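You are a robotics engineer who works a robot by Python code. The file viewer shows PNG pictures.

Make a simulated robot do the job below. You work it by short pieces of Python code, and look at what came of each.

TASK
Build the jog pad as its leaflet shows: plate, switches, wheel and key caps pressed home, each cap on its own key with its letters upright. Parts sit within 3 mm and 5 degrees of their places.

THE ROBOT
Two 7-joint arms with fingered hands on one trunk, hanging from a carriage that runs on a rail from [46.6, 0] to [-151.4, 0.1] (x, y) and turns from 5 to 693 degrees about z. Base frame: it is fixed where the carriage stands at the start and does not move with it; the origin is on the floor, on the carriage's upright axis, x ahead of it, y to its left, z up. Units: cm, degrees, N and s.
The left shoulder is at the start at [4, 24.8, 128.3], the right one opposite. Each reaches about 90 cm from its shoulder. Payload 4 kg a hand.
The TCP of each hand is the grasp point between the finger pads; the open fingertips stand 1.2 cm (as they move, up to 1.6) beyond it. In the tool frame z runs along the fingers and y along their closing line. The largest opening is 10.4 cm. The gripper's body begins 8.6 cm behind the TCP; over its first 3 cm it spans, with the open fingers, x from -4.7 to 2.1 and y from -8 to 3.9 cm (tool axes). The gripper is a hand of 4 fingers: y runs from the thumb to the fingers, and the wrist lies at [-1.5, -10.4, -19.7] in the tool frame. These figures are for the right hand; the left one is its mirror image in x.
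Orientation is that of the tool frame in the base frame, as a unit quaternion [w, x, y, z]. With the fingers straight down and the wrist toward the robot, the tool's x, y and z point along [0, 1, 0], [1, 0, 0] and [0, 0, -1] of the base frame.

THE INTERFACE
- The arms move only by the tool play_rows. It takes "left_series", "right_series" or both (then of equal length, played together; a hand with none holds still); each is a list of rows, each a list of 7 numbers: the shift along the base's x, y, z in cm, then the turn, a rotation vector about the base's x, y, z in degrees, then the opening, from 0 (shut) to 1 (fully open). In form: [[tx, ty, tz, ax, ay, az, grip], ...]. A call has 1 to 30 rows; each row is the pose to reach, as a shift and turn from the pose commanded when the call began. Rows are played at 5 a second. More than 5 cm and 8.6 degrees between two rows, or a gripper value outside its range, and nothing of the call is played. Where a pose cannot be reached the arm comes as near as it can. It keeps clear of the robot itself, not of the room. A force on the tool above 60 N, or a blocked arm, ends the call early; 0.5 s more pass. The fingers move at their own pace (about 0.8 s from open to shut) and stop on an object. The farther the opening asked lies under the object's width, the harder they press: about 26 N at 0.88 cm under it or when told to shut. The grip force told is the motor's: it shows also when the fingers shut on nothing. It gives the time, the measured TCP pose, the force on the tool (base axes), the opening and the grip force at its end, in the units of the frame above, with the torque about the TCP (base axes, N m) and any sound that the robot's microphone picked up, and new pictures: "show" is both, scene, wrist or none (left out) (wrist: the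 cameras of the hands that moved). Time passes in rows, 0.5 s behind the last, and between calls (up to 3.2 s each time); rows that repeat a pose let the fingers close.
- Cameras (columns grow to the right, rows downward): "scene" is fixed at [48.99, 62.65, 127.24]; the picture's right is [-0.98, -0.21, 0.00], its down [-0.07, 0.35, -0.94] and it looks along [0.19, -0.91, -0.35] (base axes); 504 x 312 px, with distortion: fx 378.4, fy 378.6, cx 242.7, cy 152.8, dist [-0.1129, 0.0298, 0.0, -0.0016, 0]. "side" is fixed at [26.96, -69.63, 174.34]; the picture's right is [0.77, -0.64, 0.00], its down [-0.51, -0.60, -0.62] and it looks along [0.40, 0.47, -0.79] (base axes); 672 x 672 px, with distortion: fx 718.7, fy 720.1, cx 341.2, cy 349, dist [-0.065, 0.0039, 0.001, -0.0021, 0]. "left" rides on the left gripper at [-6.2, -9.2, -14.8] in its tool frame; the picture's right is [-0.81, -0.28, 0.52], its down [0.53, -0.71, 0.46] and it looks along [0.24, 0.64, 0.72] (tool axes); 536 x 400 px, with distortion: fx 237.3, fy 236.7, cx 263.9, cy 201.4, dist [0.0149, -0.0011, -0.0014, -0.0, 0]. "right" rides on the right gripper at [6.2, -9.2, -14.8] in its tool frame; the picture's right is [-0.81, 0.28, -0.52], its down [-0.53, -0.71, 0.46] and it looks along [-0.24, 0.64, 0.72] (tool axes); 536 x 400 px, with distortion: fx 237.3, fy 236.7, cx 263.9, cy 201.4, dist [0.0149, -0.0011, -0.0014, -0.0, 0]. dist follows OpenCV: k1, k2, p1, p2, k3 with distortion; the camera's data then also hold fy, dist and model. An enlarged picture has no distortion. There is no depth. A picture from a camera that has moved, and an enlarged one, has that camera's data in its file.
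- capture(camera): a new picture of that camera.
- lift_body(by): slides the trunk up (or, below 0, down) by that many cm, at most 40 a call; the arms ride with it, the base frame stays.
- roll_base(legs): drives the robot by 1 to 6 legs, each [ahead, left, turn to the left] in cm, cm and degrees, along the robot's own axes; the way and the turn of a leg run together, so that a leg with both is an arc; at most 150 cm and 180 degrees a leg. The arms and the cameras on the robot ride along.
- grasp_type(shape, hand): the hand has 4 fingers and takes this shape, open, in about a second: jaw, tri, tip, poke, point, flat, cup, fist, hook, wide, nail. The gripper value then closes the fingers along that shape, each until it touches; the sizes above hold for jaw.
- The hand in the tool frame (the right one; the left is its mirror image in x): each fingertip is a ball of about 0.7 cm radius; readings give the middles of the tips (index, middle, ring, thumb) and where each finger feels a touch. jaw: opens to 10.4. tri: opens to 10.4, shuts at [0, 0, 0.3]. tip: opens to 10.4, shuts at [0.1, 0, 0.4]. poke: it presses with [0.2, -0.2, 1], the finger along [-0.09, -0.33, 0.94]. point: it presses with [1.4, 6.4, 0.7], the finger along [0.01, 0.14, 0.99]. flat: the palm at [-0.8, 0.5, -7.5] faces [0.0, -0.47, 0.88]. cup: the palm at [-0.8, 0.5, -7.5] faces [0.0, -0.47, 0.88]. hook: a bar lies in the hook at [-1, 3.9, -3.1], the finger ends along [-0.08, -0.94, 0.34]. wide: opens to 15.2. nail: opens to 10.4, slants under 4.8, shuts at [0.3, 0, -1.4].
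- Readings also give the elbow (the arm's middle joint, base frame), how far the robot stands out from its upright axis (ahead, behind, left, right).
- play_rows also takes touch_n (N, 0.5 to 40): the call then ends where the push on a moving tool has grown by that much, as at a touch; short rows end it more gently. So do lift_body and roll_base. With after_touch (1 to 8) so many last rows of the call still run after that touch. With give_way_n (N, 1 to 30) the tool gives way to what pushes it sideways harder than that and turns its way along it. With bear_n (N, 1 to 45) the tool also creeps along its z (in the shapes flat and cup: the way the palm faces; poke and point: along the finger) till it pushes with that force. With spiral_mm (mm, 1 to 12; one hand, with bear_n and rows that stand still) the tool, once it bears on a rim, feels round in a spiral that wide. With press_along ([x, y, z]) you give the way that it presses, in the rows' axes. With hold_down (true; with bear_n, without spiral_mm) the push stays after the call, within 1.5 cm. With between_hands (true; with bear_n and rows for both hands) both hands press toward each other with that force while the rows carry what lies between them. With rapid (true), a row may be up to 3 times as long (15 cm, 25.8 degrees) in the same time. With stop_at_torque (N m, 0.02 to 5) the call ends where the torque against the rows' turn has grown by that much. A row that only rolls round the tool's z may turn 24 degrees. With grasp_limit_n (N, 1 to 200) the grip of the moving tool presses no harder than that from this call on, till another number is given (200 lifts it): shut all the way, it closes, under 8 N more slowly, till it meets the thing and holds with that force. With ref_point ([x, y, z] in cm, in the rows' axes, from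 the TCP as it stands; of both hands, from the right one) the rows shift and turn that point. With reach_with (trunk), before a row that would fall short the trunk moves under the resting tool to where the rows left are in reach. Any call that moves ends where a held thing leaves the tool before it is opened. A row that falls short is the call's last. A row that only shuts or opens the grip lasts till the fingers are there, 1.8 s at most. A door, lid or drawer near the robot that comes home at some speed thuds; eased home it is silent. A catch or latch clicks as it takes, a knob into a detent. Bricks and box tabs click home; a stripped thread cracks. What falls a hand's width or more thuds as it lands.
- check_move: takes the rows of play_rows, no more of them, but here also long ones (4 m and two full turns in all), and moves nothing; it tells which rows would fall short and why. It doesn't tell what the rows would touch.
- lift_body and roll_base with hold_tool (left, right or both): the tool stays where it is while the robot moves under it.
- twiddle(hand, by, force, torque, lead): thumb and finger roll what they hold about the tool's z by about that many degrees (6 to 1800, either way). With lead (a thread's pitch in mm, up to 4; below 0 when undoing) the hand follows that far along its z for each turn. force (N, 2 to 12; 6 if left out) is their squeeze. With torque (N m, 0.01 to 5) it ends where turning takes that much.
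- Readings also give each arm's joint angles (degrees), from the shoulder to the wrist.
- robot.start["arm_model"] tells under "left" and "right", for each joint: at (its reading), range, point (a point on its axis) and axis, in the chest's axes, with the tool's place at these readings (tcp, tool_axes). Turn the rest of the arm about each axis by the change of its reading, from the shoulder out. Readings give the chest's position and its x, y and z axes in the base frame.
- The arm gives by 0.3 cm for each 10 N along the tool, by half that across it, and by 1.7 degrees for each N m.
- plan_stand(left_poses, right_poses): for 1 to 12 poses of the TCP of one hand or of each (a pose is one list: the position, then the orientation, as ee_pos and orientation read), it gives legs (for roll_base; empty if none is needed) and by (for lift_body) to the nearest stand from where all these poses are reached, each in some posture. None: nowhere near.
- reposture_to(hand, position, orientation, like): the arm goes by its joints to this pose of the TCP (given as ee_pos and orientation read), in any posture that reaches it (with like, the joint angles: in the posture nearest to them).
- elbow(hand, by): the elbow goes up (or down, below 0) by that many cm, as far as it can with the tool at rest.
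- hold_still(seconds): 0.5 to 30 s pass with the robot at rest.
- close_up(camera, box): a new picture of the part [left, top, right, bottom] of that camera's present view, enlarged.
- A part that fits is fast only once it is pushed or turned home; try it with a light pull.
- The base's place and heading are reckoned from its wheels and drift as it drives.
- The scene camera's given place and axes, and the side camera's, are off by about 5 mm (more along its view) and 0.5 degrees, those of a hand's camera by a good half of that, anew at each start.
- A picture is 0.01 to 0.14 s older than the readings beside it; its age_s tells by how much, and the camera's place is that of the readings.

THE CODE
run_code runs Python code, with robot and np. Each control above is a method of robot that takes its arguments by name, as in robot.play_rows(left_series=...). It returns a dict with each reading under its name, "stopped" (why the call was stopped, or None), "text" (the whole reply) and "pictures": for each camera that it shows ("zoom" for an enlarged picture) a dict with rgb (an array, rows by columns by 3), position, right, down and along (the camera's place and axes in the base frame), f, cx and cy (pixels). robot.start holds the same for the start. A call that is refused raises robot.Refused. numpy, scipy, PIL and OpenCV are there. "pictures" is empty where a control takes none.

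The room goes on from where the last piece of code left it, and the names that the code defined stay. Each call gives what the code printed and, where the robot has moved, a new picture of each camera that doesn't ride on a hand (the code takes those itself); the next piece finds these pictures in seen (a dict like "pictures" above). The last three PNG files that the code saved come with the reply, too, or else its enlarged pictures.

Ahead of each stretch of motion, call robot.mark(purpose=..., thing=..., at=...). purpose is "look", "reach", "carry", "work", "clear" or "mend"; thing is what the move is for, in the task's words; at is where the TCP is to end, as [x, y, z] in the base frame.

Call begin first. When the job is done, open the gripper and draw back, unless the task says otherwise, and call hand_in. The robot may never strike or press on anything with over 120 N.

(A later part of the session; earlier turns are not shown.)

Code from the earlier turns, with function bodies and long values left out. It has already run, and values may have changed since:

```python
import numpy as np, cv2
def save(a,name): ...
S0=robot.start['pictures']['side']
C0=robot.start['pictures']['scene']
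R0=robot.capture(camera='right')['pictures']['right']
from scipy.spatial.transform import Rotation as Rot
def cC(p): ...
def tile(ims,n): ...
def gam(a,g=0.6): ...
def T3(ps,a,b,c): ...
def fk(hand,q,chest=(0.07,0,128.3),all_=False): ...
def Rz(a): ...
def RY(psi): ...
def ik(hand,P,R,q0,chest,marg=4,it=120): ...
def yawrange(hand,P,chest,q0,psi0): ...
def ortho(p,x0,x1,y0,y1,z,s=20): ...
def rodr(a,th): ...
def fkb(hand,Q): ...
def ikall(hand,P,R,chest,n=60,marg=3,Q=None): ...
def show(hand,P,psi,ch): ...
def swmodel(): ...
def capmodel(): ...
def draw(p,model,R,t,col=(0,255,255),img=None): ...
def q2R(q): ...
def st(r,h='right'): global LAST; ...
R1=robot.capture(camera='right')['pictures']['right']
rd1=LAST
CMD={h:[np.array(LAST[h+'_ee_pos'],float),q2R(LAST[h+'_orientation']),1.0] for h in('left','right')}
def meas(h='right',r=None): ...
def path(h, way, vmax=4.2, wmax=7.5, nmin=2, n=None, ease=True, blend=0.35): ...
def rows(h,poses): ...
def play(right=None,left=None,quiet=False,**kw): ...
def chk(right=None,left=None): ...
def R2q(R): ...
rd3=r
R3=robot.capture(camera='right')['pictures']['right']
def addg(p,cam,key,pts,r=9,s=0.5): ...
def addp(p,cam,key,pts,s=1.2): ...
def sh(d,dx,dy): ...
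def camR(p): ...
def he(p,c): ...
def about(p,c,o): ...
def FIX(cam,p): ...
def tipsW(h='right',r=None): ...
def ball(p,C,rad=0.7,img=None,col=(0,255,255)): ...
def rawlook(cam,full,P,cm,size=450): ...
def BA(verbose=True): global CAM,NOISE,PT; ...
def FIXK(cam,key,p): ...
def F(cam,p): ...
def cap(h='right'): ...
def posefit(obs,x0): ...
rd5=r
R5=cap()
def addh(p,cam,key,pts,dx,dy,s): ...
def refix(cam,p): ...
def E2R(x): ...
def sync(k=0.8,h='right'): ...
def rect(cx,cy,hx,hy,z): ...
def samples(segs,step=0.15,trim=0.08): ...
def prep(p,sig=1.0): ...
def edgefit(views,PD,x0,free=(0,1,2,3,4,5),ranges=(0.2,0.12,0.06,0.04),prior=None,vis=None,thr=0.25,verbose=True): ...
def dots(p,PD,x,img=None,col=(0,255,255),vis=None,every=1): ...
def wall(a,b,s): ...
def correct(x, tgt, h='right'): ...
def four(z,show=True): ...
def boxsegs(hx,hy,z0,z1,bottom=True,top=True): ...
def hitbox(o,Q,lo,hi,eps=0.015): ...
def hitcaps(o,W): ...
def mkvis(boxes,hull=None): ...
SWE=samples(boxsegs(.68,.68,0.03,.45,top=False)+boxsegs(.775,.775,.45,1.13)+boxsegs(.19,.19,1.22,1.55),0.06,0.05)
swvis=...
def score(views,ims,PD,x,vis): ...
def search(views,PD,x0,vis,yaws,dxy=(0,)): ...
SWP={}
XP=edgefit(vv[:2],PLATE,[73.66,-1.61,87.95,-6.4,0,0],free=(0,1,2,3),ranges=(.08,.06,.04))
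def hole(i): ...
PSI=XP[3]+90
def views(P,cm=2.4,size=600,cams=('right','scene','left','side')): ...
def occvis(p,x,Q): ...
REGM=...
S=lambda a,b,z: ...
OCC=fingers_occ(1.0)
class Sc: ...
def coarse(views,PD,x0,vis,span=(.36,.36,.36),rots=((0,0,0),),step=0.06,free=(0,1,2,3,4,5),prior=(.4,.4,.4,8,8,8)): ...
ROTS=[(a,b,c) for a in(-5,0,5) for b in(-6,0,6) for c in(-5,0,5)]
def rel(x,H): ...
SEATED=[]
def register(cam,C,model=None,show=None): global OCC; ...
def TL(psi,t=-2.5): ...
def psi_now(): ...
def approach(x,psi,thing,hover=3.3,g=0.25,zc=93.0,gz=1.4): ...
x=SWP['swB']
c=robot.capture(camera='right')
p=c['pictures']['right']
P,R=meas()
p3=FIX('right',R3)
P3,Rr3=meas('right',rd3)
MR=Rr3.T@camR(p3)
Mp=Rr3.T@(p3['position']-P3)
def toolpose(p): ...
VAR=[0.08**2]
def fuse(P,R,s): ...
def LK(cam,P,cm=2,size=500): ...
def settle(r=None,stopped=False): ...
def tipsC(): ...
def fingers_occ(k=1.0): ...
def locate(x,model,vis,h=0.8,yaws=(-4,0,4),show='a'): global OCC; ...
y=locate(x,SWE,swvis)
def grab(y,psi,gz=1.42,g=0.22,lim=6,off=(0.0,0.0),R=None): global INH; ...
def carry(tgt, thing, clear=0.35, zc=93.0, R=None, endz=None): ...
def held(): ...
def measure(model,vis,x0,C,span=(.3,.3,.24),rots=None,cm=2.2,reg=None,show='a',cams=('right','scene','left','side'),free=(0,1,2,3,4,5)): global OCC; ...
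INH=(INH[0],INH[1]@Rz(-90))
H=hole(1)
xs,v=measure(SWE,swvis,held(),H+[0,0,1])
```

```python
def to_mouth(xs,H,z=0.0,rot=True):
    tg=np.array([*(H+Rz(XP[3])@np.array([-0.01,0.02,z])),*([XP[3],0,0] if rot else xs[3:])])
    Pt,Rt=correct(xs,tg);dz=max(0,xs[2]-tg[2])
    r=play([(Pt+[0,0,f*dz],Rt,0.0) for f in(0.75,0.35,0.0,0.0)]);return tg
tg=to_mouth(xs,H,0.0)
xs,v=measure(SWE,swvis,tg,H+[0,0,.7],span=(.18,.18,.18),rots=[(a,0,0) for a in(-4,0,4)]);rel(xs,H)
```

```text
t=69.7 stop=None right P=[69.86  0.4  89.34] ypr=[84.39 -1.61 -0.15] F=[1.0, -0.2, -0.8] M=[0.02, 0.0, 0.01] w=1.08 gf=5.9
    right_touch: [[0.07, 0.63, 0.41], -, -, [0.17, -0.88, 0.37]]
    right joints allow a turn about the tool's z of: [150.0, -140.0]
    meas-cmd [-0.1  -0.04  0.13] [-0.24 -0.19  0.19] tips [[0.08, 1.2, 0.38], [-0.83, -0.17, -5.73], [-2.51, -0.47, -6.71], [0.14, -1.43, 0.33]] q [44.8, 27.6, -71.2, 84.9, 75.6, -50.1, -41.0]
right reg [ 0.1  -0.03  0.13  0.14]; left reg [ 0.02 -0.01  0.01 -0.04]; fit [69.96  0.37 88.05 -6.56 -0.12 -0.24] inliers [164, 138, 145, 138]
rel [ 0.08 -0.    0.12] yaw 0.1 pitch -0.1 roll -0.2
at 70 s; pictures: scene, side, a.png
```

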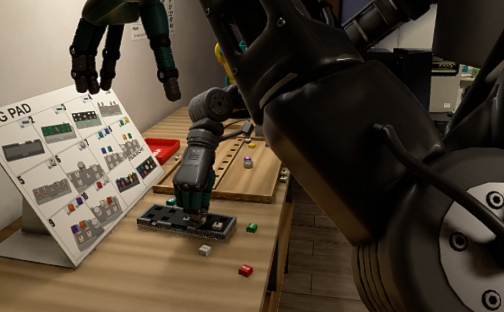

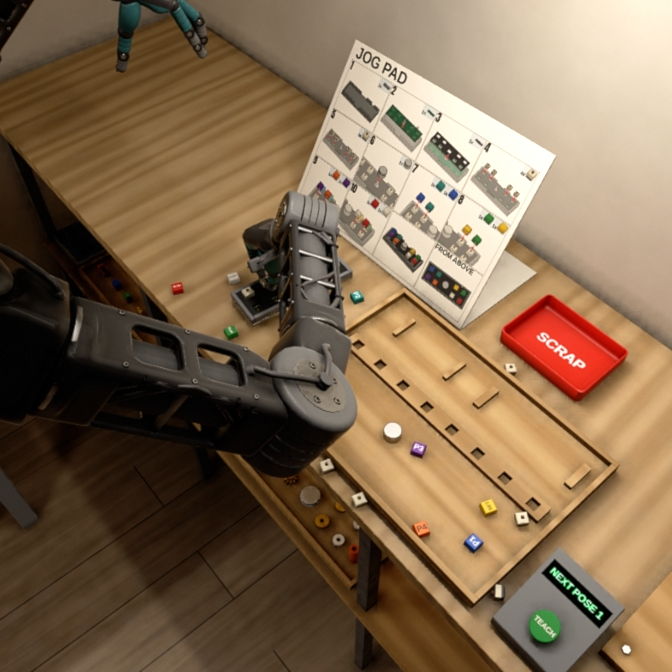

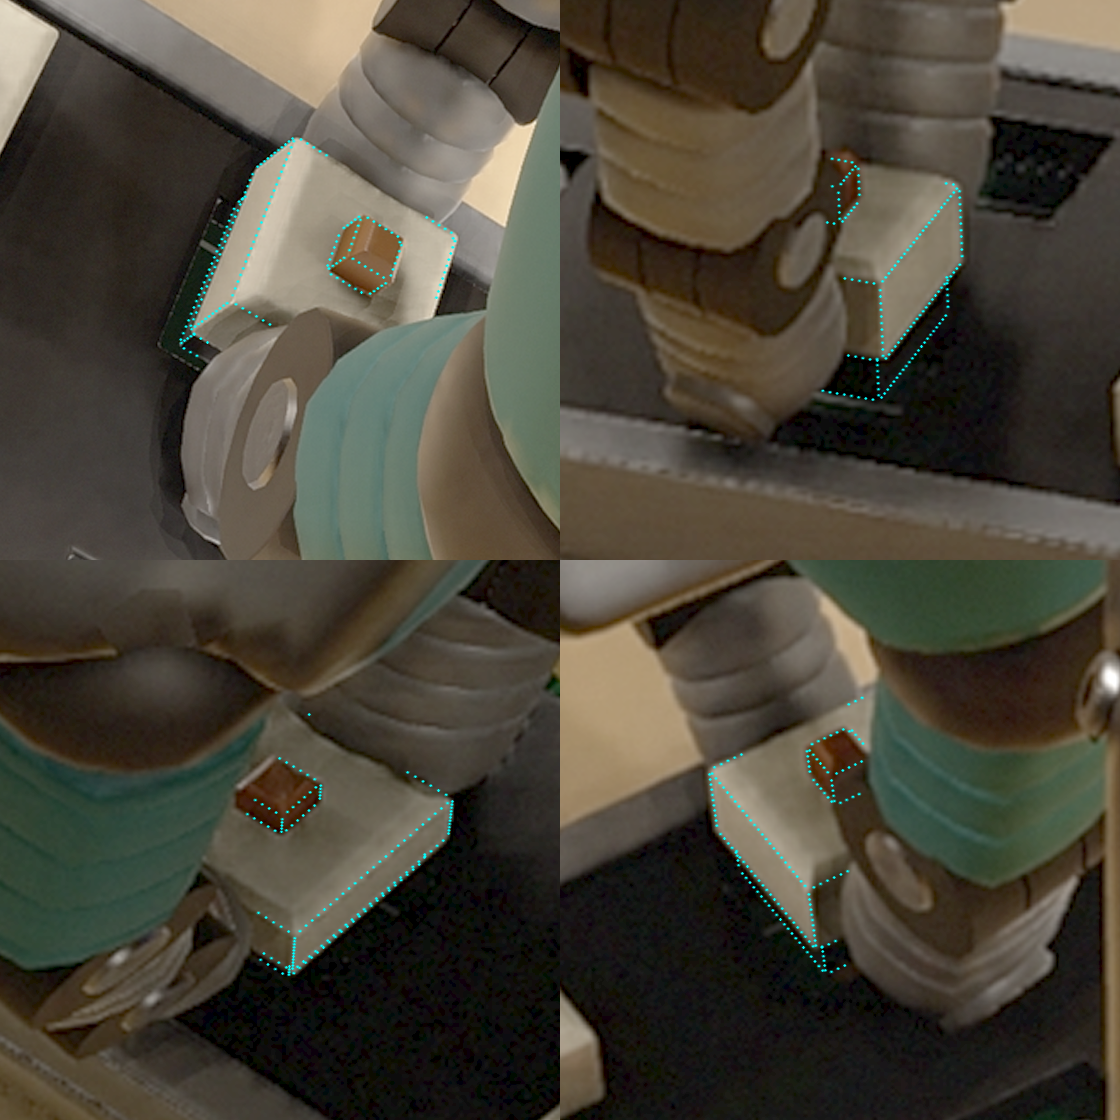

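```python
def okrel(xs,H,tol=0.075,ty=2.5): 
    d=(xs[:3]-H)@Rz(XP[3]);return abs(d[0]+0.01)<tol and abs(d[1]-0.02)<tol and abs(xs[3]-XP[3])<ty and d[2]<0.13
def release(g=0.22,lift=1.0):
    P0,R0_,_=CMD['right']
    return play([(P0,R0_,0.14),(P0,R0_,g-0.02),(P0+[0,0,0.3],R0_,g),(P0+[0,0,lift],R0_,g)])
tg=np.array([*(H+Rz(XP[3])@np.array([0.0,0.02,-0.03])),*xs[3:]]);Pt,Rt=correct(xs,tg)
r=play([(Pt+[0,0,0.06],Rt,0.0),(Pt,Rt,0.0)])
xs,v=measure(SWE,swvis,tg,H+[0,0,.7],span=(.18,.18,.18),rots=[(a,0,0) for a in(-4,0,4)],show='b');rel(xs,H)
if okrel(xs,H):
    r=release()
    xs,v=measure(SWE,swvis,[*(H+[0,0,-.3]),XP[3],0,0],H+[0,0,.6],span=(.12,.12,.3),rots=[(0,0,0)]);rel(xs,H)
```

```text
t=70.4 stop=None right P=[69.91  0.64 89.31] ypr=[84.39 -1.73 -0.14] F=[-0.9, 0.5, 4.2] M=[0.04, 0.03, -0.01] w=1.12 gf=6.3
    right_touch: [[0.19, 0.9, 0.81], -, -, [0.11, -0.98, 0.41]]
    right joints allow a turn about the tool's z of: [150.0, -140.0]
    meas-cmd [-0.06  0.2   0.12] [-0.13 -0.19  0.19] tips [[0.08, 1.2, 0.38], [-0.83, -0.17, -5.73], [-2.51, -0.47, -6.71], [0.14, -1.43, 0.33]] q [44.7, 27.5, -71.2, 84.9, 75.5, -49.9, -40.9]
right reg [0.01 0.09 0.1  0.15]; left reg [ 0.01  0.    0.01 -0.04]; fit [69.89  0.48 87.99 -6.63 -0.16 -0.08] inliers [158, 130, 149, 131]
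rel [-0.    0.09  0.06] yaw 0.0 pitch -0.2 roll -0.1
t=72.8 stop=None right P=[69.88  0.41 90.18] ypr=[84.39 -1.61 -0.15] F=[-0.1, -0.4, 0.2] M=[0.0, 0.0, 0.01] w=2.29 gf=0.0
    right joints allow a turn about the tool's z of: [150.0, -140.0]
    meas-cmd [-0.09 -0.11 -0.1 ] [-0.24 -0.19  0.19] tips [[0.01, 1.95, 0.43], [-0.96, -0.38, -4.83], [-2.47, -0.68, -5.57], [0.14, -1.98, 0.21]] q [45.2, 28.0, -70.9, 86.2, 75.4, -50.8, -39.9]
right reg [ 0.01 -0.07 -0.1   0.14]; left reg [ 0.03 -0.01  0.01 -0.04]; fit [69.89  0.42 87.49 -7.28 -0.52 -0.22] inliers [194, 192, 218, 169]
rel [ 0.01  0.03 -0.44] yaw -0.6 pitch -0.5 roll -0.2
at 73 s; pictures: scene, side, b.png, a.png
```

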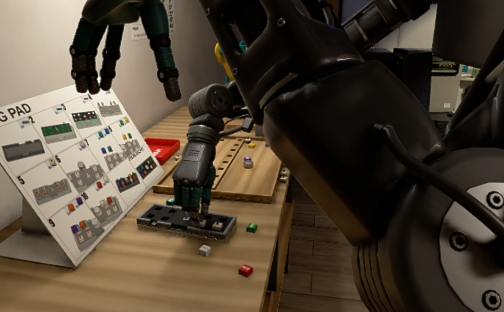

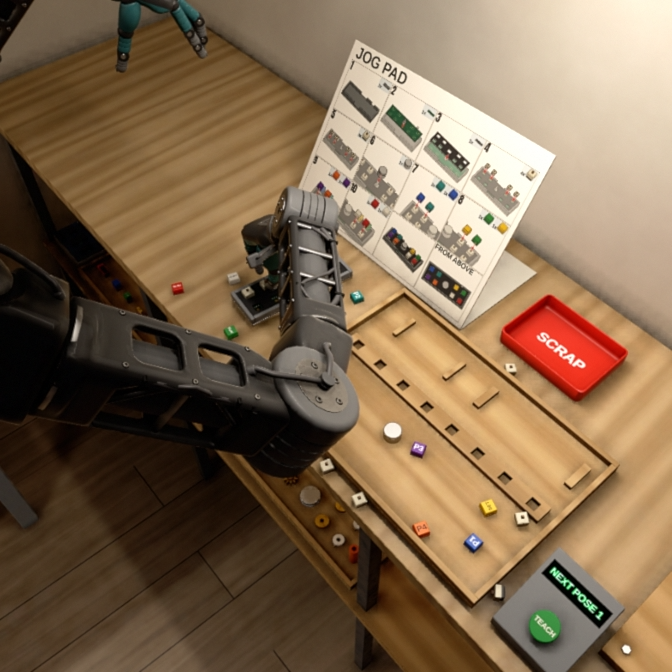

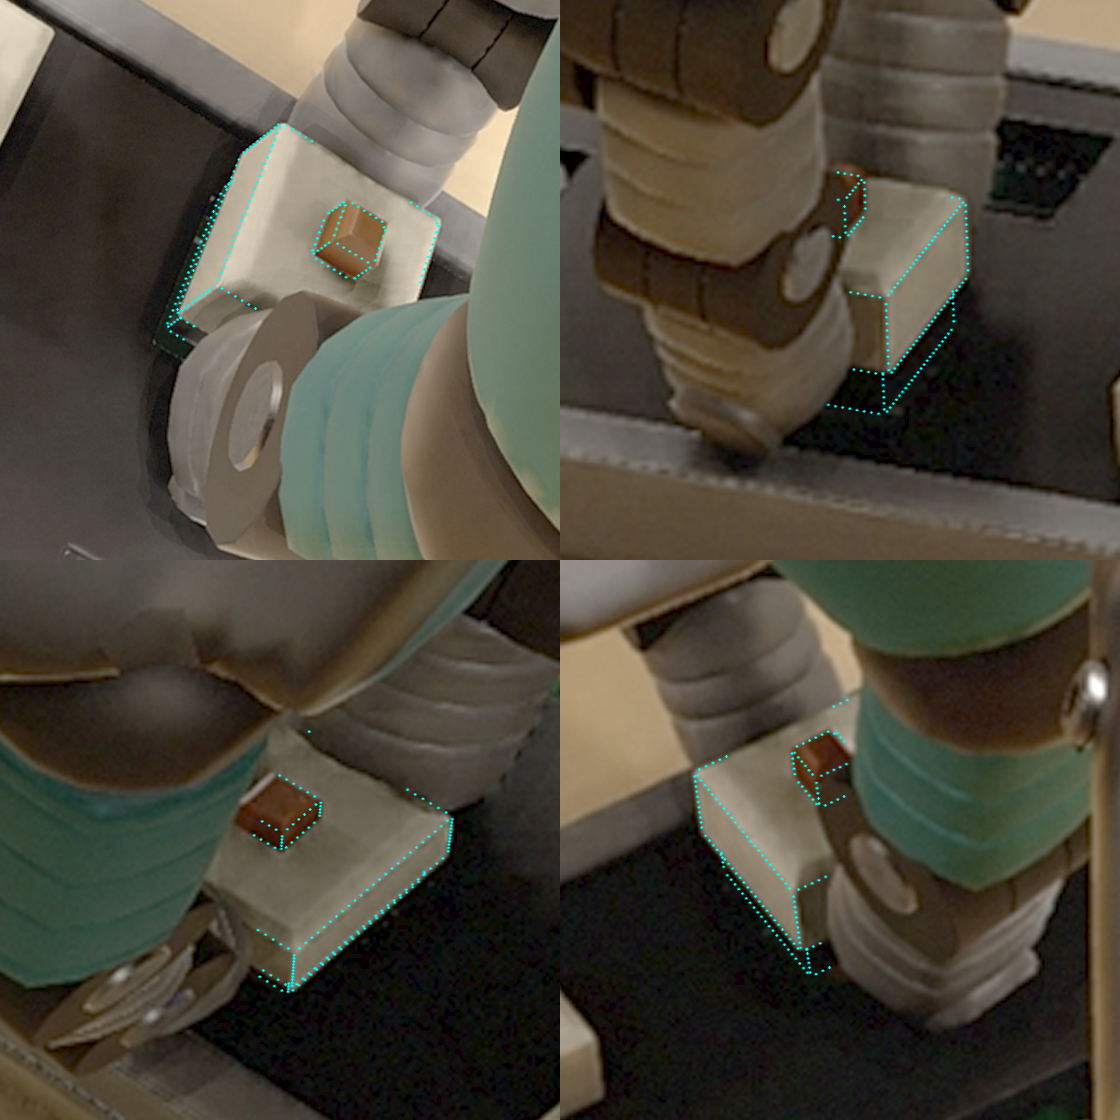

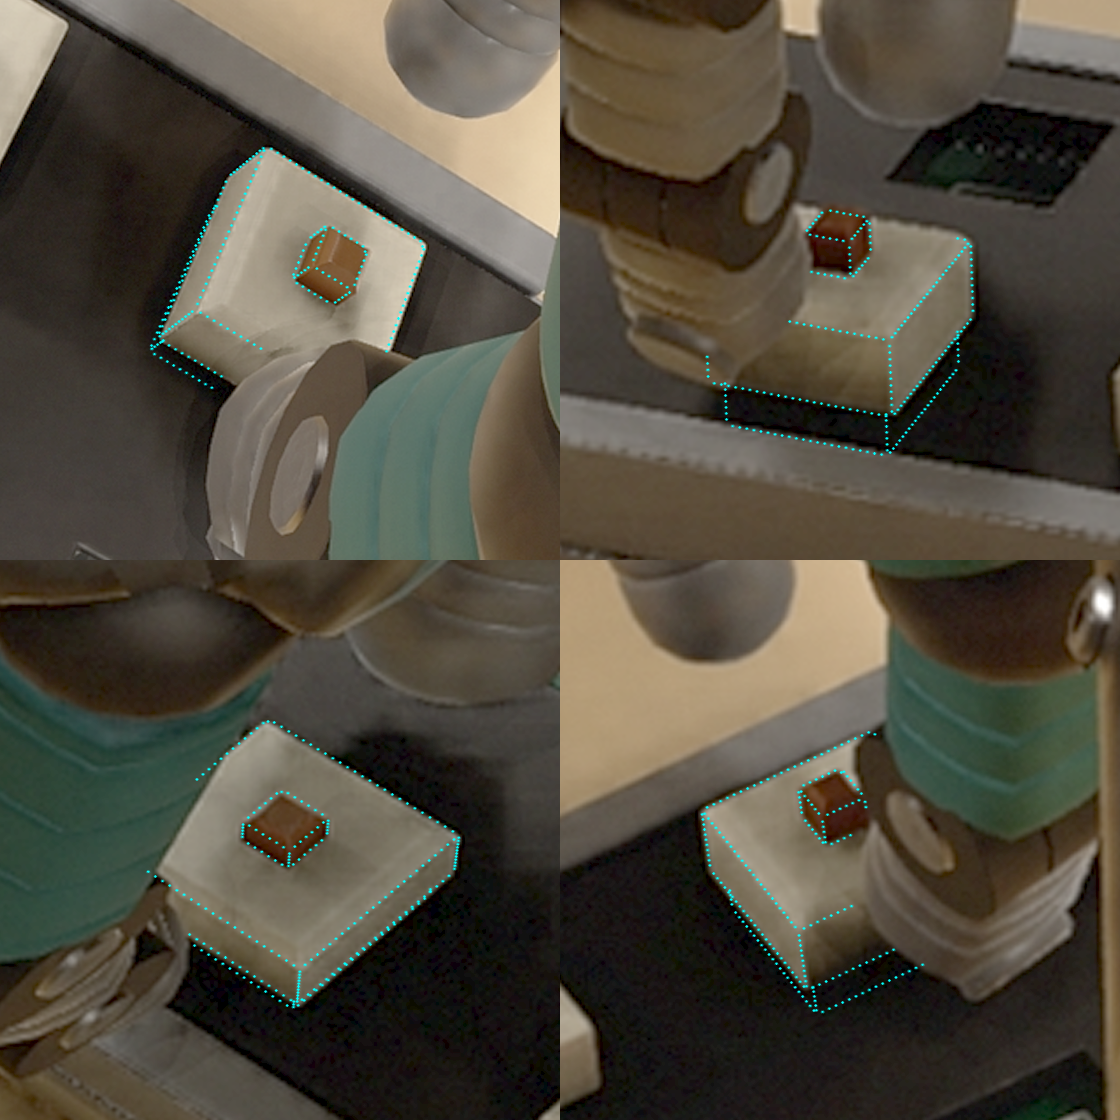

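```python
def press(C,thing,ztop=90.55,zs=(90.2,89.85,89.55,89.25,88.95,88.7,88.5),f=15):
    robot.mark(purpose='work',thing=thing,at=[float(C[0]),float(C[1]),float(zs[2])])
    Rv=CMD['right'][1];c=np.array(C[:2])-(Rv@np.array([0.05,-0.1,0]))[:2]
    r=play([(np.r_[c,ztop],Rv,0.13),(np.r_[c,ztop+.05],Rv,0.04),(np.r_[c,ztop-.05],Rv,0.0)]+[(np.r_[c,z],Rv,0.0) for z in zs],touch_n=f,grasp_limit_n=10)
    settle(stopped=True);return r
def approach(x,psi,thing,hover=3.3,g=0.25,zc=93.0,gz=1.55,R=None):
    robot.mark(purpose='reach',thing=thing,at=[float(x[0]),float(x[1]),float(x[2]+gz)])
    R=TL(psi) if R is None else R
    P0,R0_,g0=CMD['right'];Pg=np.array(x[:3])+[0,0,hover];d=Pg-P0;d[2]=0;u=d/np.linalg.norm(d);k=min(3,np.linalg.norm(d)/4)
    a=np.r_[(P0+u*k*0.5)[:2],max(zc-0.3,P0[2]+1.8)];b=np.r_[(Pg-u*k)[:2],max(zc-1,Pg[2]+1.5)]
    ps=path('right',[(P0+[0,0,1.5],None,None),(a,None,None),(b,R,g),(Pg,R,g)])
    r=play(ps);settle();return r
r=press(xs,'switch');SEATED.append((xs.copy(),0.9))
if 'snap' in r['text']:
    x=SWP['swC'];r=approach(x,x[3]+90,'switch');y=locate(x,SWE,swvis)
```

```text
t=75.5 stop=stopped in row 9 (right hand): the force on the tool changed by as much as was asked; the commanded pose now lies on the row's line, as far along as the tool got right P=[70.07  0.77 90.05] ypr=[84.39 -1.61 -0.15] F=[-0.6, -1.5, 3.4] M=[-0.04, 0.02, -0.02] w=0.02 gf=4.9
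    right joints allow a turn about the tool's z of: [150.0, -140.0]
    heard: snap
    stopped in row 9 (right hand): the force on the tool changed by as much as was asked; the commanded pose now lies on the row's line, as far along as the tool got
    meas-cmd [0.12 0.26 1.55] [-0.24 -0.19  0.19] tips [[0.31, -0.3, 0.19], [-0.84, -0.38, -5.25], [-2.52, -0.57, -6.11], [-0.22, -0.74, 0.4]] q [45.0, 27.6, -70.8, 85.7, 75.1, -50.9, -40.0]
t=78.1 stop=None right P=[ 56.05 -27.44  89.21] ypr=[73.43 -2.55  0.02] F=[0.3, 0.3, -0.9] M=[-0.02, -0.02, 0.01] w=2.41 gf=0.0
    right joints allow a turn about the tool's z of: [10.0, -170.0]
    meas-cmd [-0.25 -0.15 -0.05] [0.05 0.01 0.02] tips [[0.01, 1.89, 0.41], [-0.77, -0.39, -4.67], [-2.47, -0.61, -5.64], [-0.01, -2.01, 0.34]] q [22.4, 78.7, -64.9, 114.0, 101.5, -29.9, -63.7]
fit [ 56.46 -27.25  85.96 -16.28   0.     0.  ] inliers [214]
seen - map [0.16 0.03 0.   0.31] cmd [ 56.19 -27.35  89.23]
at 78 s; pictures: scene, side, a.png
```

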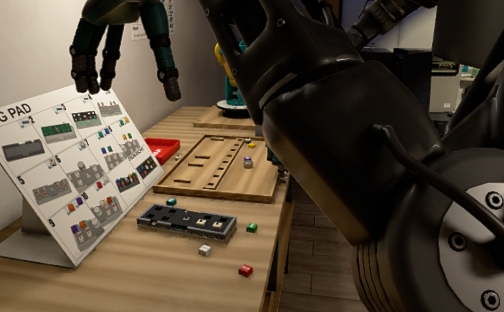

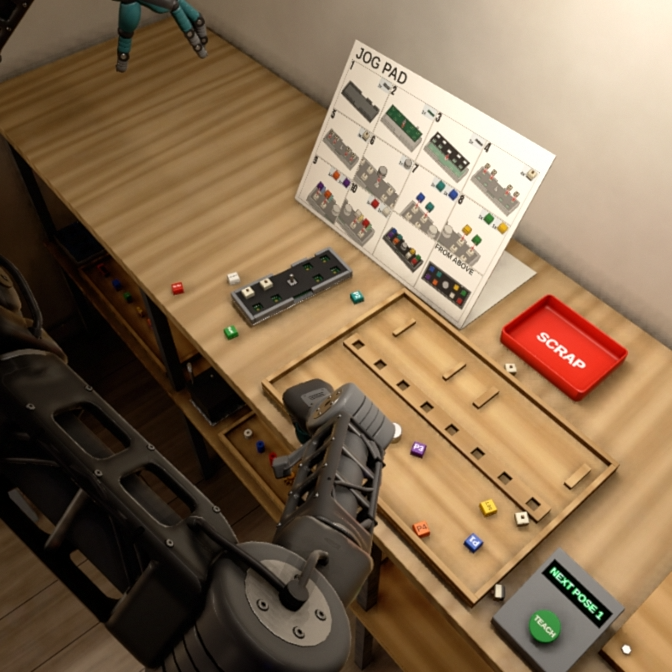

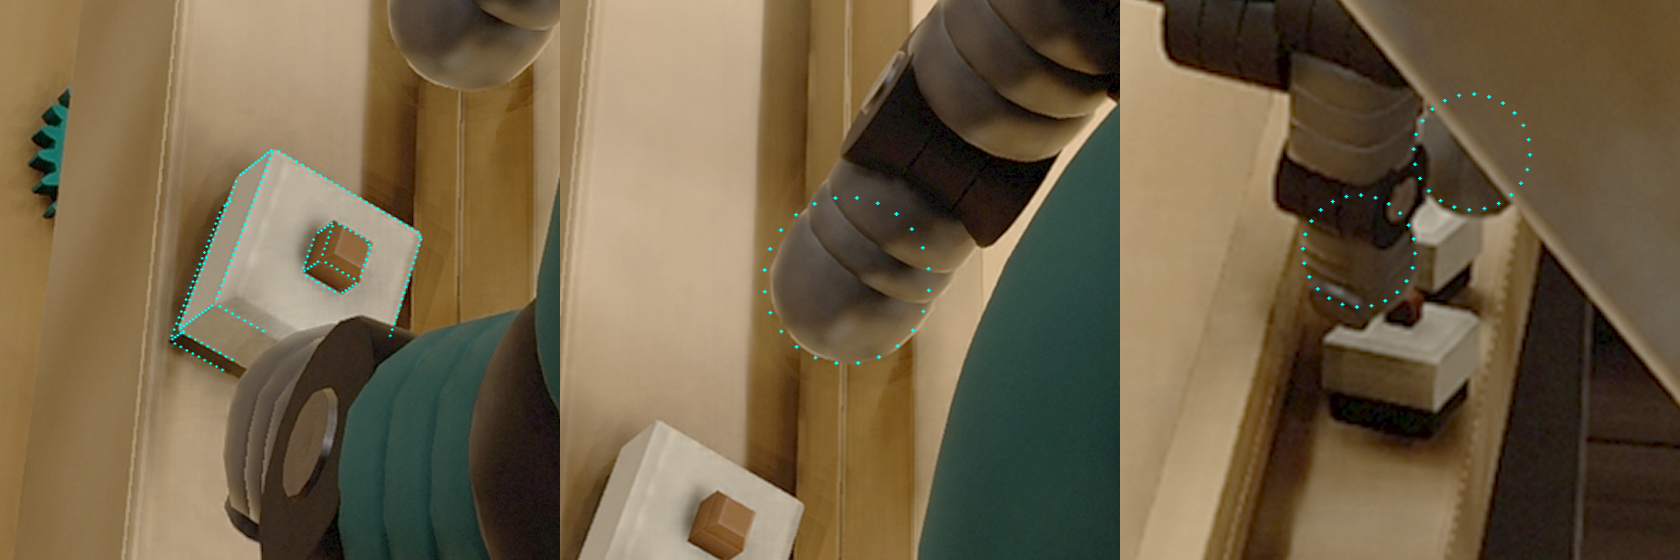

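```python
def quarter(psi_place):
    # rename the switch's faces so that it is placed with the hand near psi_place
    global INH
    best=min(range(4),key=lambda k:Rot.from_matrix(Rz(XP[3])@(INH[1]@Rz(90*k)).T@TL(psi_place).T).magnitude())
    INH=(INH[0],INH[1]@Rz(90*best))
y2=y.copy();y2[0]-=0.06;y2[3]=-13.5
r=grab(y2,76.5,gz=1.55,g=0.21,off=(-0.15,0))
w=r['right_width']
save(gam(LK('right',y2[:3]+[0,0,.9],2.4,600)['rgb'],.55),'b')
if 0.7<w<1.7:
    quarter(PSI);H=hole(2)
    r=carry([*H,XP[3],0,0],'switch',clear=0.4)
    xs,v=measure(SWE,swvis,held(),H+[0,0,1]);rel(xs,H);print('below TCP',CMD['right'][0][2]-xs[2])
```

```text
t=80.6 stop=None right P=[ 56.15 -27.26  87.43] ypr=[76.33 -2.53  0.07] F=[-0.1, 0.3, -0.1] M=[0.04, -0.01, 0.0] w=1.21 gf=6.7
    right_touch: [[0.05, 0.81, 0.42], -, -, [0.01, -0.79, 0.33]]
    right joints allow a turn about the tool's z of: [10.0, -160.0]
    meas-cmd [-0.35 -0.14 -0.08] [ 0.05  0.06 -0.17] tips [[0.07, 1.25, 0.37], [-0.91, -0.4, -5.14], [-2.5, -0.72, -6.13], [0.04, -1.43, 0.28]] q [22.0, 75.5, -64.8, 110.3, 102.7, -32.0, -68.5]
t=83.7 stop=None right P=[77.85 -0.31 89.79] ypr=[83.46 -2.87  0.05] F=[-0.2, 1.5, 0.0] M=[-0.01, -0.01, -0.01] w=1.21 gf=5.8
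    right_touch: [[0.09, 0.81, 0.37], -, -, [0.02, -0.77, 0.3]]
    right joints allow a turn about the tool's z of: [180.0, -40.0]
    meas-cmd [-0.03  0.09 -0.09] [0.37 0.01 0.12] tips [[0.07, 1.25, 0.37], [-0.76, -0.24, -5.95], [-2.51, -0.39, -6.58], [0.04, -1.43, 0.28]] q [49.6, 19.6, -67.6, 65.6, 85.2, -52.9, -54.8]
right reg [-0.13  0.02  0.06 -0.1 ]; left reg [-0.01  0.09  0.25  0.01]; fit [77.83 -0.19 88.43 -7.28 -0.34  0.78] inliers [173, 132, 102, 153]
rel [-0.02  0.35  0.5 ] yaw -0.6 pitch -0.3 roll 0.8
below TCP 1.4465430395962926
at 84 s; pictures: scene, side, b.png, a.png
```

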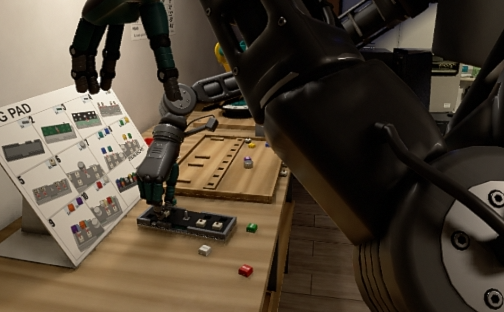

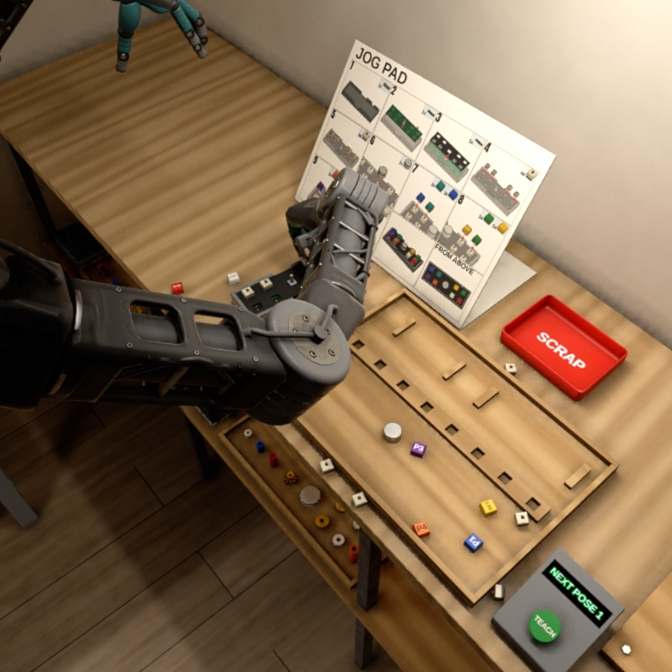

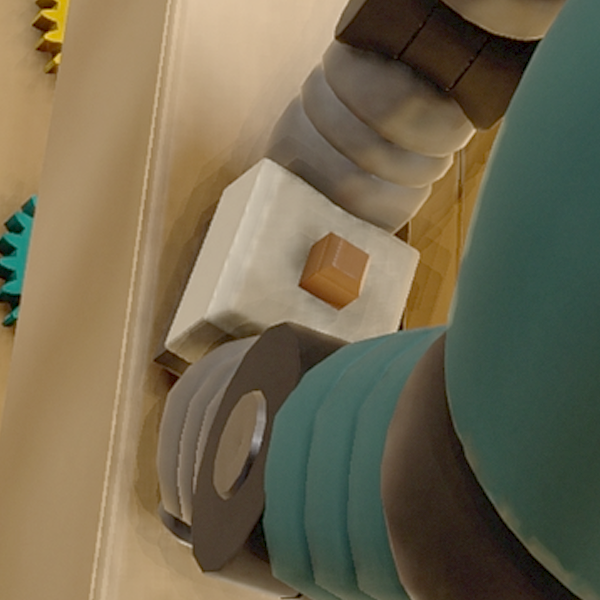

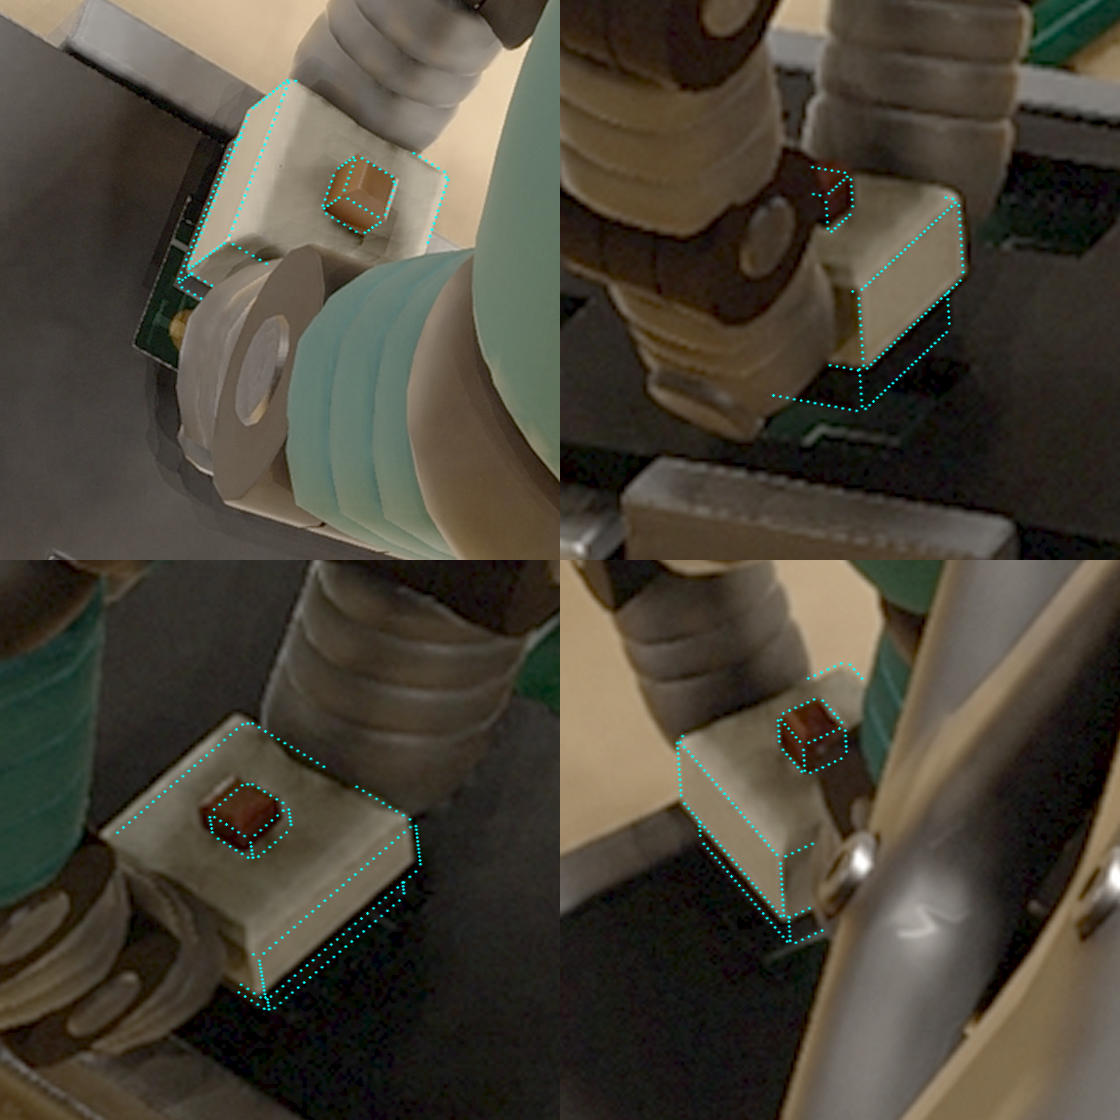

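```python
def measure(model,vis,x0,C,span=(.3,.3,.24),rots=None,cm=2.2,reg=None,show='a',cams=('right','scene','left','side'),free=(0,1,2,3,4,5)):
    global OCC
    v=views(C,cm,560,cams)
    if 'right' in cams:
        i=cams.index('right');v[i]=register('right',C,reg)(v[i]);CMD['right'][0]=toolpose(v[i])[0];VAR[0]=0.04**2
    if 'left' in cams:
        i=cams.index('left');w=LK('left',XP[:3],11,900);OCC=fingers_occ(1.15)+[(x[:3]+[0,0,.8],x[:3]+[0,0,h],1.0) for x,h in SEATED]
        x=edgefit([w],REGM,XP,free=(0,1),ranges=(.1,.06,.04),prior=[.1]*6,vis=occvis,verbose=False);print('left',(XP-x)[:2],end='; ')
        v[i]['position']=v[i]['position']+XP[:3]-x[:3]
    OCC=fingers_occ(1.0)+[(x[:3]+[0,0,.8],x[:3]+[0,0,h],0.95) for x,h in SEATED]
    x=coarse(v,model,x0,vis,span,rots or ROTS,free=free)
    x=edgefit(v,model,x,ranges=(.05,.035),vis=vis,free=free,prior=[.3,.3,.3,6,6,6])
    if show: save(tile([dots(p,model,x,vis=vis) for p in v],2),show)
    return x,v
YR=[(a,0,0) for a in(-4,0,4)]
def seat_switch(xs,H,tries=3):
    z=0.03
    for k in range(tries):
        if k==0: tg=to_mouth(xs,H,z,rot=max(abs(xs[3]-XP[3]),abs(xs[4])/2,abs(xs[5])/2)>1)
        else:
            tg=np.array([*(H+Rz(XP[3])@np.array([-0.005,0.02,max(-0.1,xs[2]-H[2]-0.15)])),XP[3] if abs(xs[3]-XP[3])>1.5 else xs[3],*xs[4:]]);Pt,Rt=correct(xs,tg)
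            play([(Pt+[0,0,0.08],Rt,0.0),(Pt,Rt,0.0)])
        xs,v=measure(SWE,swvis,tg,H+[0,0,.7],span=(.18,.18,.18),rots=YR,show='b');rel(xs,H)
        if okrel(xs,H,0.08):
            release()
            xs,v=measure(SWE,swvis,[*(H+[0,0,-.3]),XP[3],0,0],H+[0,0,.6],span=(.12,.12,.3),rots=[(0,0,0)]);rel(xs,H)
            return xs,xs[2]-H[2]<-0.35
    return xs,False
xs,ok=seat_switch(xs,H,2);print(ok)
```

```text
t=84.7 stop=None right P=[77.77 -0.6  89.35] ypr=[83.23 -2.87  0.05] F=[-0.3, -0.5, 0.0] M=[0.01, 0.02, -0.01] w=1.21 gf=5.8
    right_touch: [[0.13, 0.79, 0.4], -, -, [0.01, -0.78, 0.3]]
    right joints allow a turn about the tool's z of: [180.0, -50.0]
    meas-cmd [ 0.05  0.01 -0.06] [ 0.14 -0.02 -0.15] tips [[0.07, 1.25, 0.37], [-0.76, -0.24, -5.95], [-2.51, -0.39, -6.58], [0.04, -1.43, 0.28]] q [49.2, 19.9, -67.3, 65.1, 85.4, -52.8, -55.8]
right reg [ 0.05 -0.17  0.03 -0.12]; left [ 0.03 -0.01]; fit [77.87 -0.67 87.99 -7.04 -0.99  1.01] inliers [169, 128, 175, 142]
rel [ 0.08 -0.12  0.06] yaw -0.4 pitch -1.0 roll 1.0
t=85.2 stop=None right P=[77.63 -0.58 89.35] ypr=[83.23 -2.87  0.05] F=[-0.7, 0.0, 2.1] M=[-0.03, -0.01, 0.02] w=1.22 gf=5.8
    right_touch: [[0.0, 0.76, 0.33], -, -, [0.03, -1.04, 0.54]]
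    right joints allow a turn about the tool's z of: [180.0, -50.0]
    meas-cmd [-0.08  0.06  0.06] [ 0.14 -0.02 -0.15] tips [[0.07, 1.25, 0.37], [-0.76, -0.24, -5.95], [-2.51, -0.39, -6.58], [0.04, -1.43, 0.28]] q [49.1, 19.9, -67.4, 65.4, 85.3, -52.7, -55.6]
right reg [-0.03 -0.03  0.06 -0.12]; left [0.02 0.  ]; fit [77.77 -0.6  87.94 -7.32 -1.9  -0.3 ] inliers [175, 117, 167, 132]
rel [-0.03 -0.07  0.01] yaw -0.7 pitch -1.9 roll -0.3
False
at 85 s; pictures: scene, side, b.png
```

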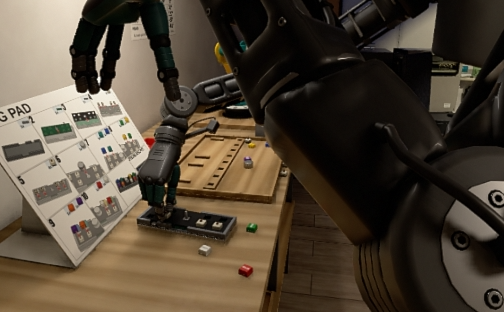

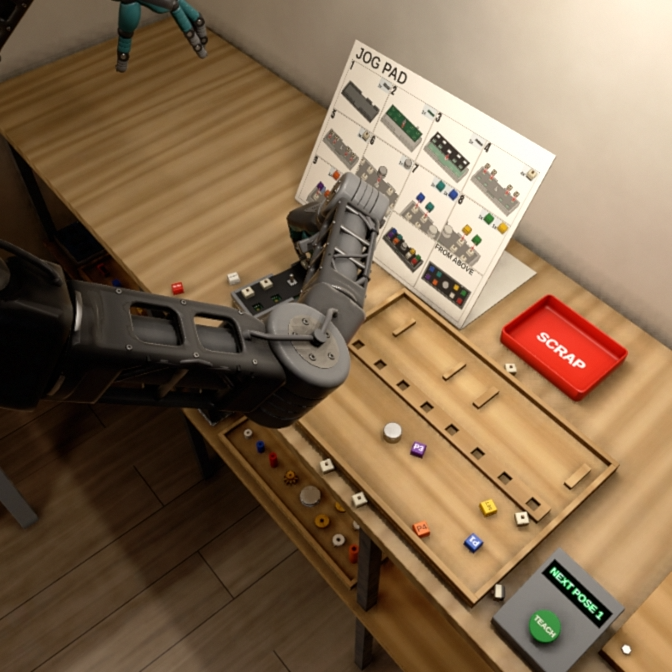

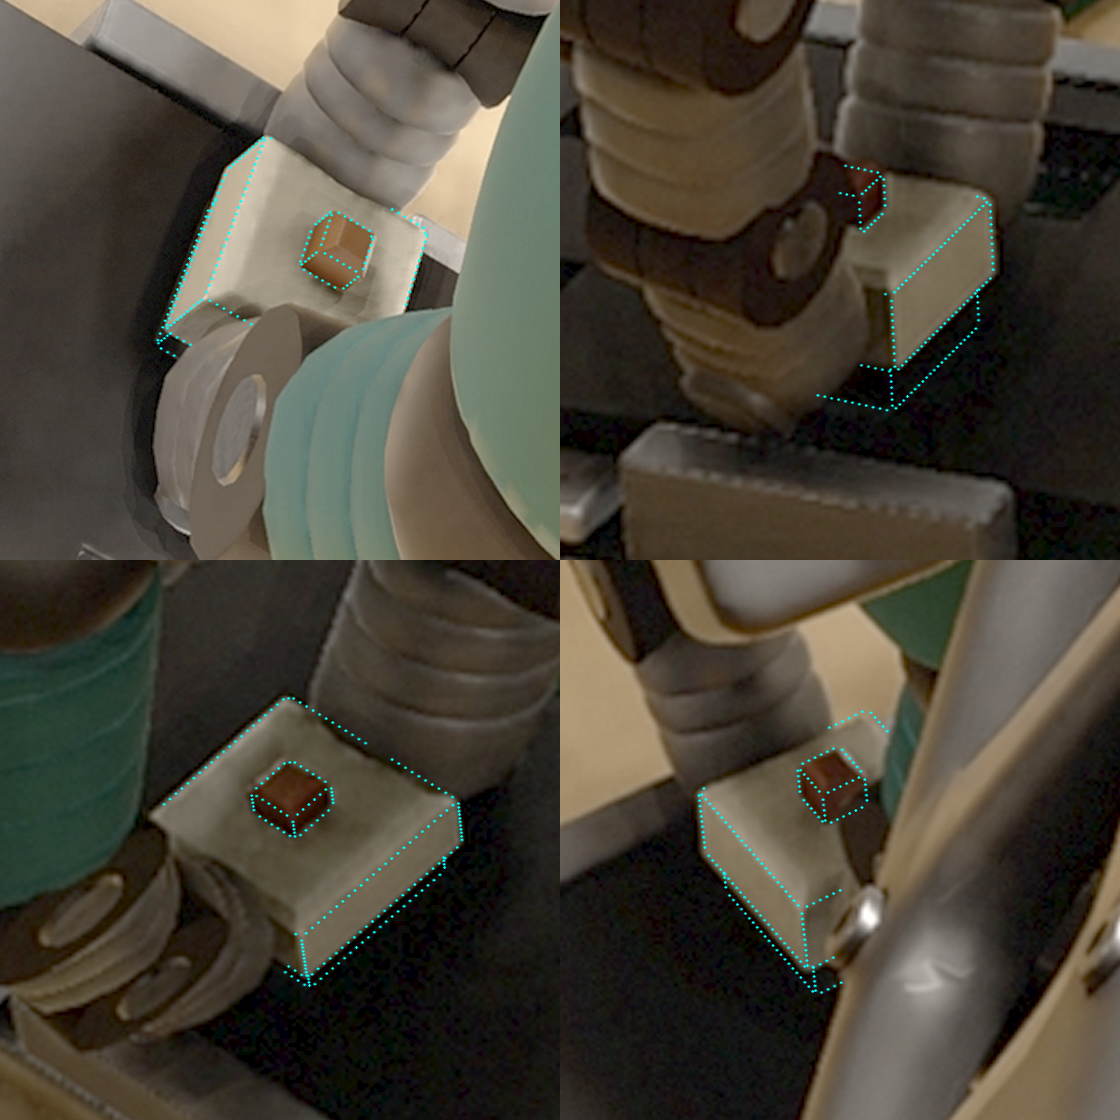

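```python
def nudge_release(xs,H,gain=0.8,dz=0.0,g=0.22,lift=1.0):
    d=(H+Rz(XP[3])@np.array([-0.005,0.025,0])-xs[:3])*gain;d[2]=dz
    P0,R0_,_=CMD['right'];P1=P0+d
    return play([(P1,R0_,0.0),(P1,R0_,0.0),(P1,R0_,0.14),(P1,R0_,g-0.02),(P1+[0,0,0.3],R0_,g),(P1+[0,0,lift],R0_,g)])
r=nudge_release(xs,H,dz=0.04)
xs,v=measure(SWE,swvis,[*(H+[0,0,-.3]),XP[3],0,0],H+[0,0,.6],span=(.12,.12,.3),rots=[(0,0,0)]);rel(xs,H)
```

```text
t=87.1 stop=None right P=[77.7  -0.54 90.07] ypr=[83.23 -2.87  0.05] F=[0.0, 0.2, 0.6] M=[0.01, 0.0, -0.02] w=2.37 gf=0.1
    right joints allow a turn about the tool's z of: [180.0, -50.0]
    meas-cmd [-0.01  0.07 -0.32] [ 0.14 -0.02 -0.15] tips [[-0.07, 1.9, 0.39], [-0.86, -0.36, -5.24], [-2.44, -0.67, -5.98], [0.05, -1.85, 0.29]] q [49.5, 20.3, -67.3, 66.8, 84.8, -53.2, -54.2]
right reg [-0.09  0.1  -0.19 -0.11]; left [ 0.03 -0.02]; fit [77.87 -0.51 87.51 -6.77 -1.6  -0.52] inliers [188, 188, 209, 148]
rel [ 0.06  0.03 -0.42] yaw -0.1 pitch -1.6 roll -0.5
at 87 s; pictures: scene, side, a.png
```

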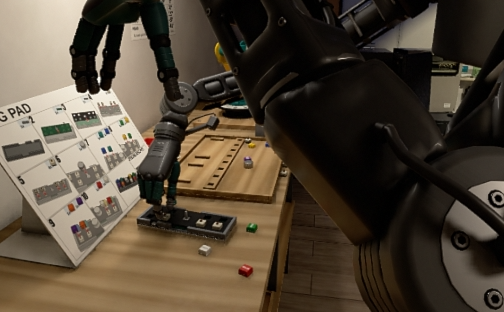

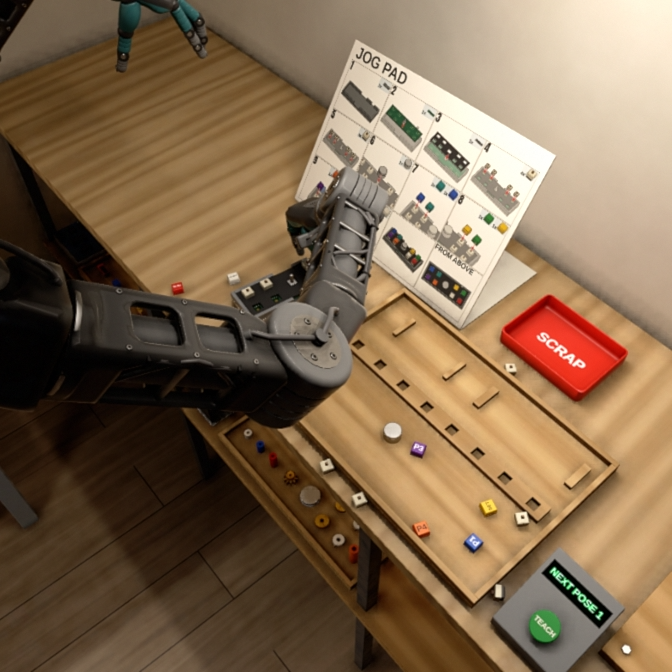

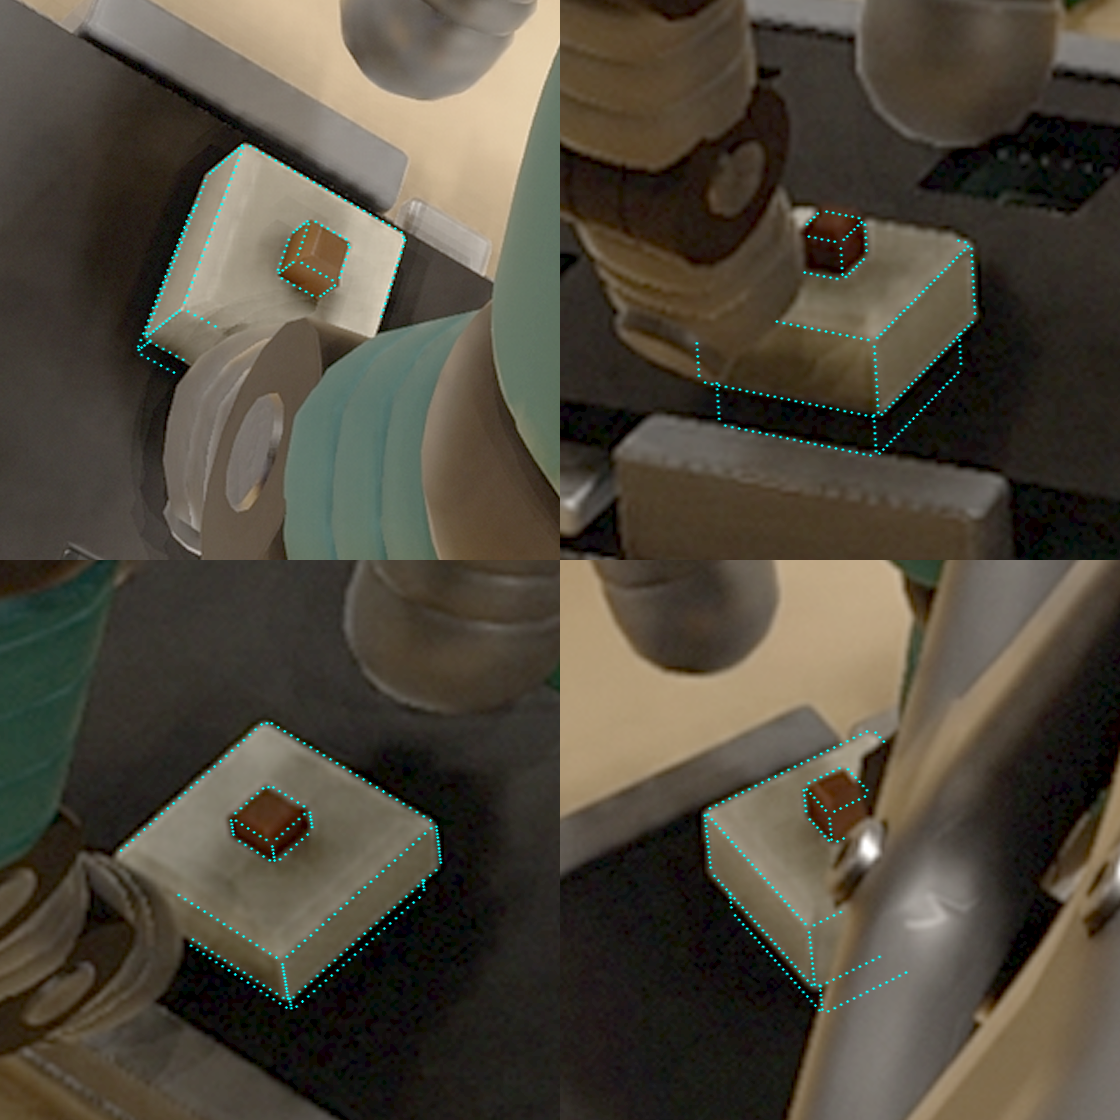

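```python
def press(C,thing,ztop=90.6,zs=(90.2,89.85,89.55,89.25,88.95,88.7,88.5),f=15):
    robot.mark(purpose='work',thing=thing,at=[float(C[0]),float(C[1]),float(zs[2])])
    Rv=CMD['right'][1];c=np.array(C[:2])-(Rv@np.array([0.05,-0.05,0]))[:2];g=0.03
    r=play([(np.r_[c,ztop],Rv,0.13),(np.r_[c,ztop+.05],Rv,g),(np.r_[c,ztop-.05],Rv,g)]+[(np.r_[c,z],Rv,g) for z in zs],touch_n=f,grasp_limit_n=8)
    settle(stopped=True);return r
r=press(xs,'switch');SEATED.append((xs.copy(),0.9))
if 'snap' in r['text']:
    x=SWP['swD'];r=approach(x,80,'switch');y=locate(x,SWE,swvis)
```

```text
t=90.4 stop=stopped in row 10 (right hand): the force on the tool changed by as much as was asked; the commanded pose now lies on the row's line, as far along as the tool got right P=[77.97 -0.29 89.74] ypr=[83.23 -2.75  0.05] F=[-1.4, -1.2, 3.6] M=[-0.02, 0.01, -0.02] w=0.43 gf=0.1
    right_touch: [-, -, -, [-0.02, -0.83, 0.91]]
    right joints allow a turn about the tool's z of: [170.0, -40.0]
    heard: snap
    stopped in row 10 (right hand): the force on the tool changed by as much as was asked; the commanded pose now lies on the row's line, as far along as the tool got
    meas-cmd [0.05 0.18 1.24] [ 0.02 -0.01 -0.15] tips [[0.17, 0.86, 0.37], [-0.87, -0.38, -4.77], [-2.49, -0.72, -5.47], [-0.03, -1.02, 0.26]] q [49.3, 19.3, -66.8, 65.0, 84.8, -53.4, -55.3]
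t=93.2 stop=None right P=[ 56.09 -31.36  88.99] ypr=[80.47 -2.42 -0.03] F=[-0.2, -0.1, -0.1] M=[0.0, -0.01, 0.0] w=2.52 gf=0.1
    right joints allow a turn about the tool's z of: [20.0, -150.0]
    meas-cmd [-0.51 -0.27 -0.27] [-0.09 -0.01  0.47] tips [[0.11, 1.89, 0.36], [-0.87, -0.38, -4.77], [-2.49, -0.72, -5.47], [0.0, -2.1, 0.29]] q [17.4, 79.5, -57.7, 108.3, 112.9, -38.3, -81.4]
fit [ 56.74 -31.02  85.96 -19.29   0.     0.  ] inliers [218]
seen - map [0.14 0.07 0.   0.03] cmd [ 56.37 -31.25  89.09]
at 93 s; pictures: scene, side, a.png
```

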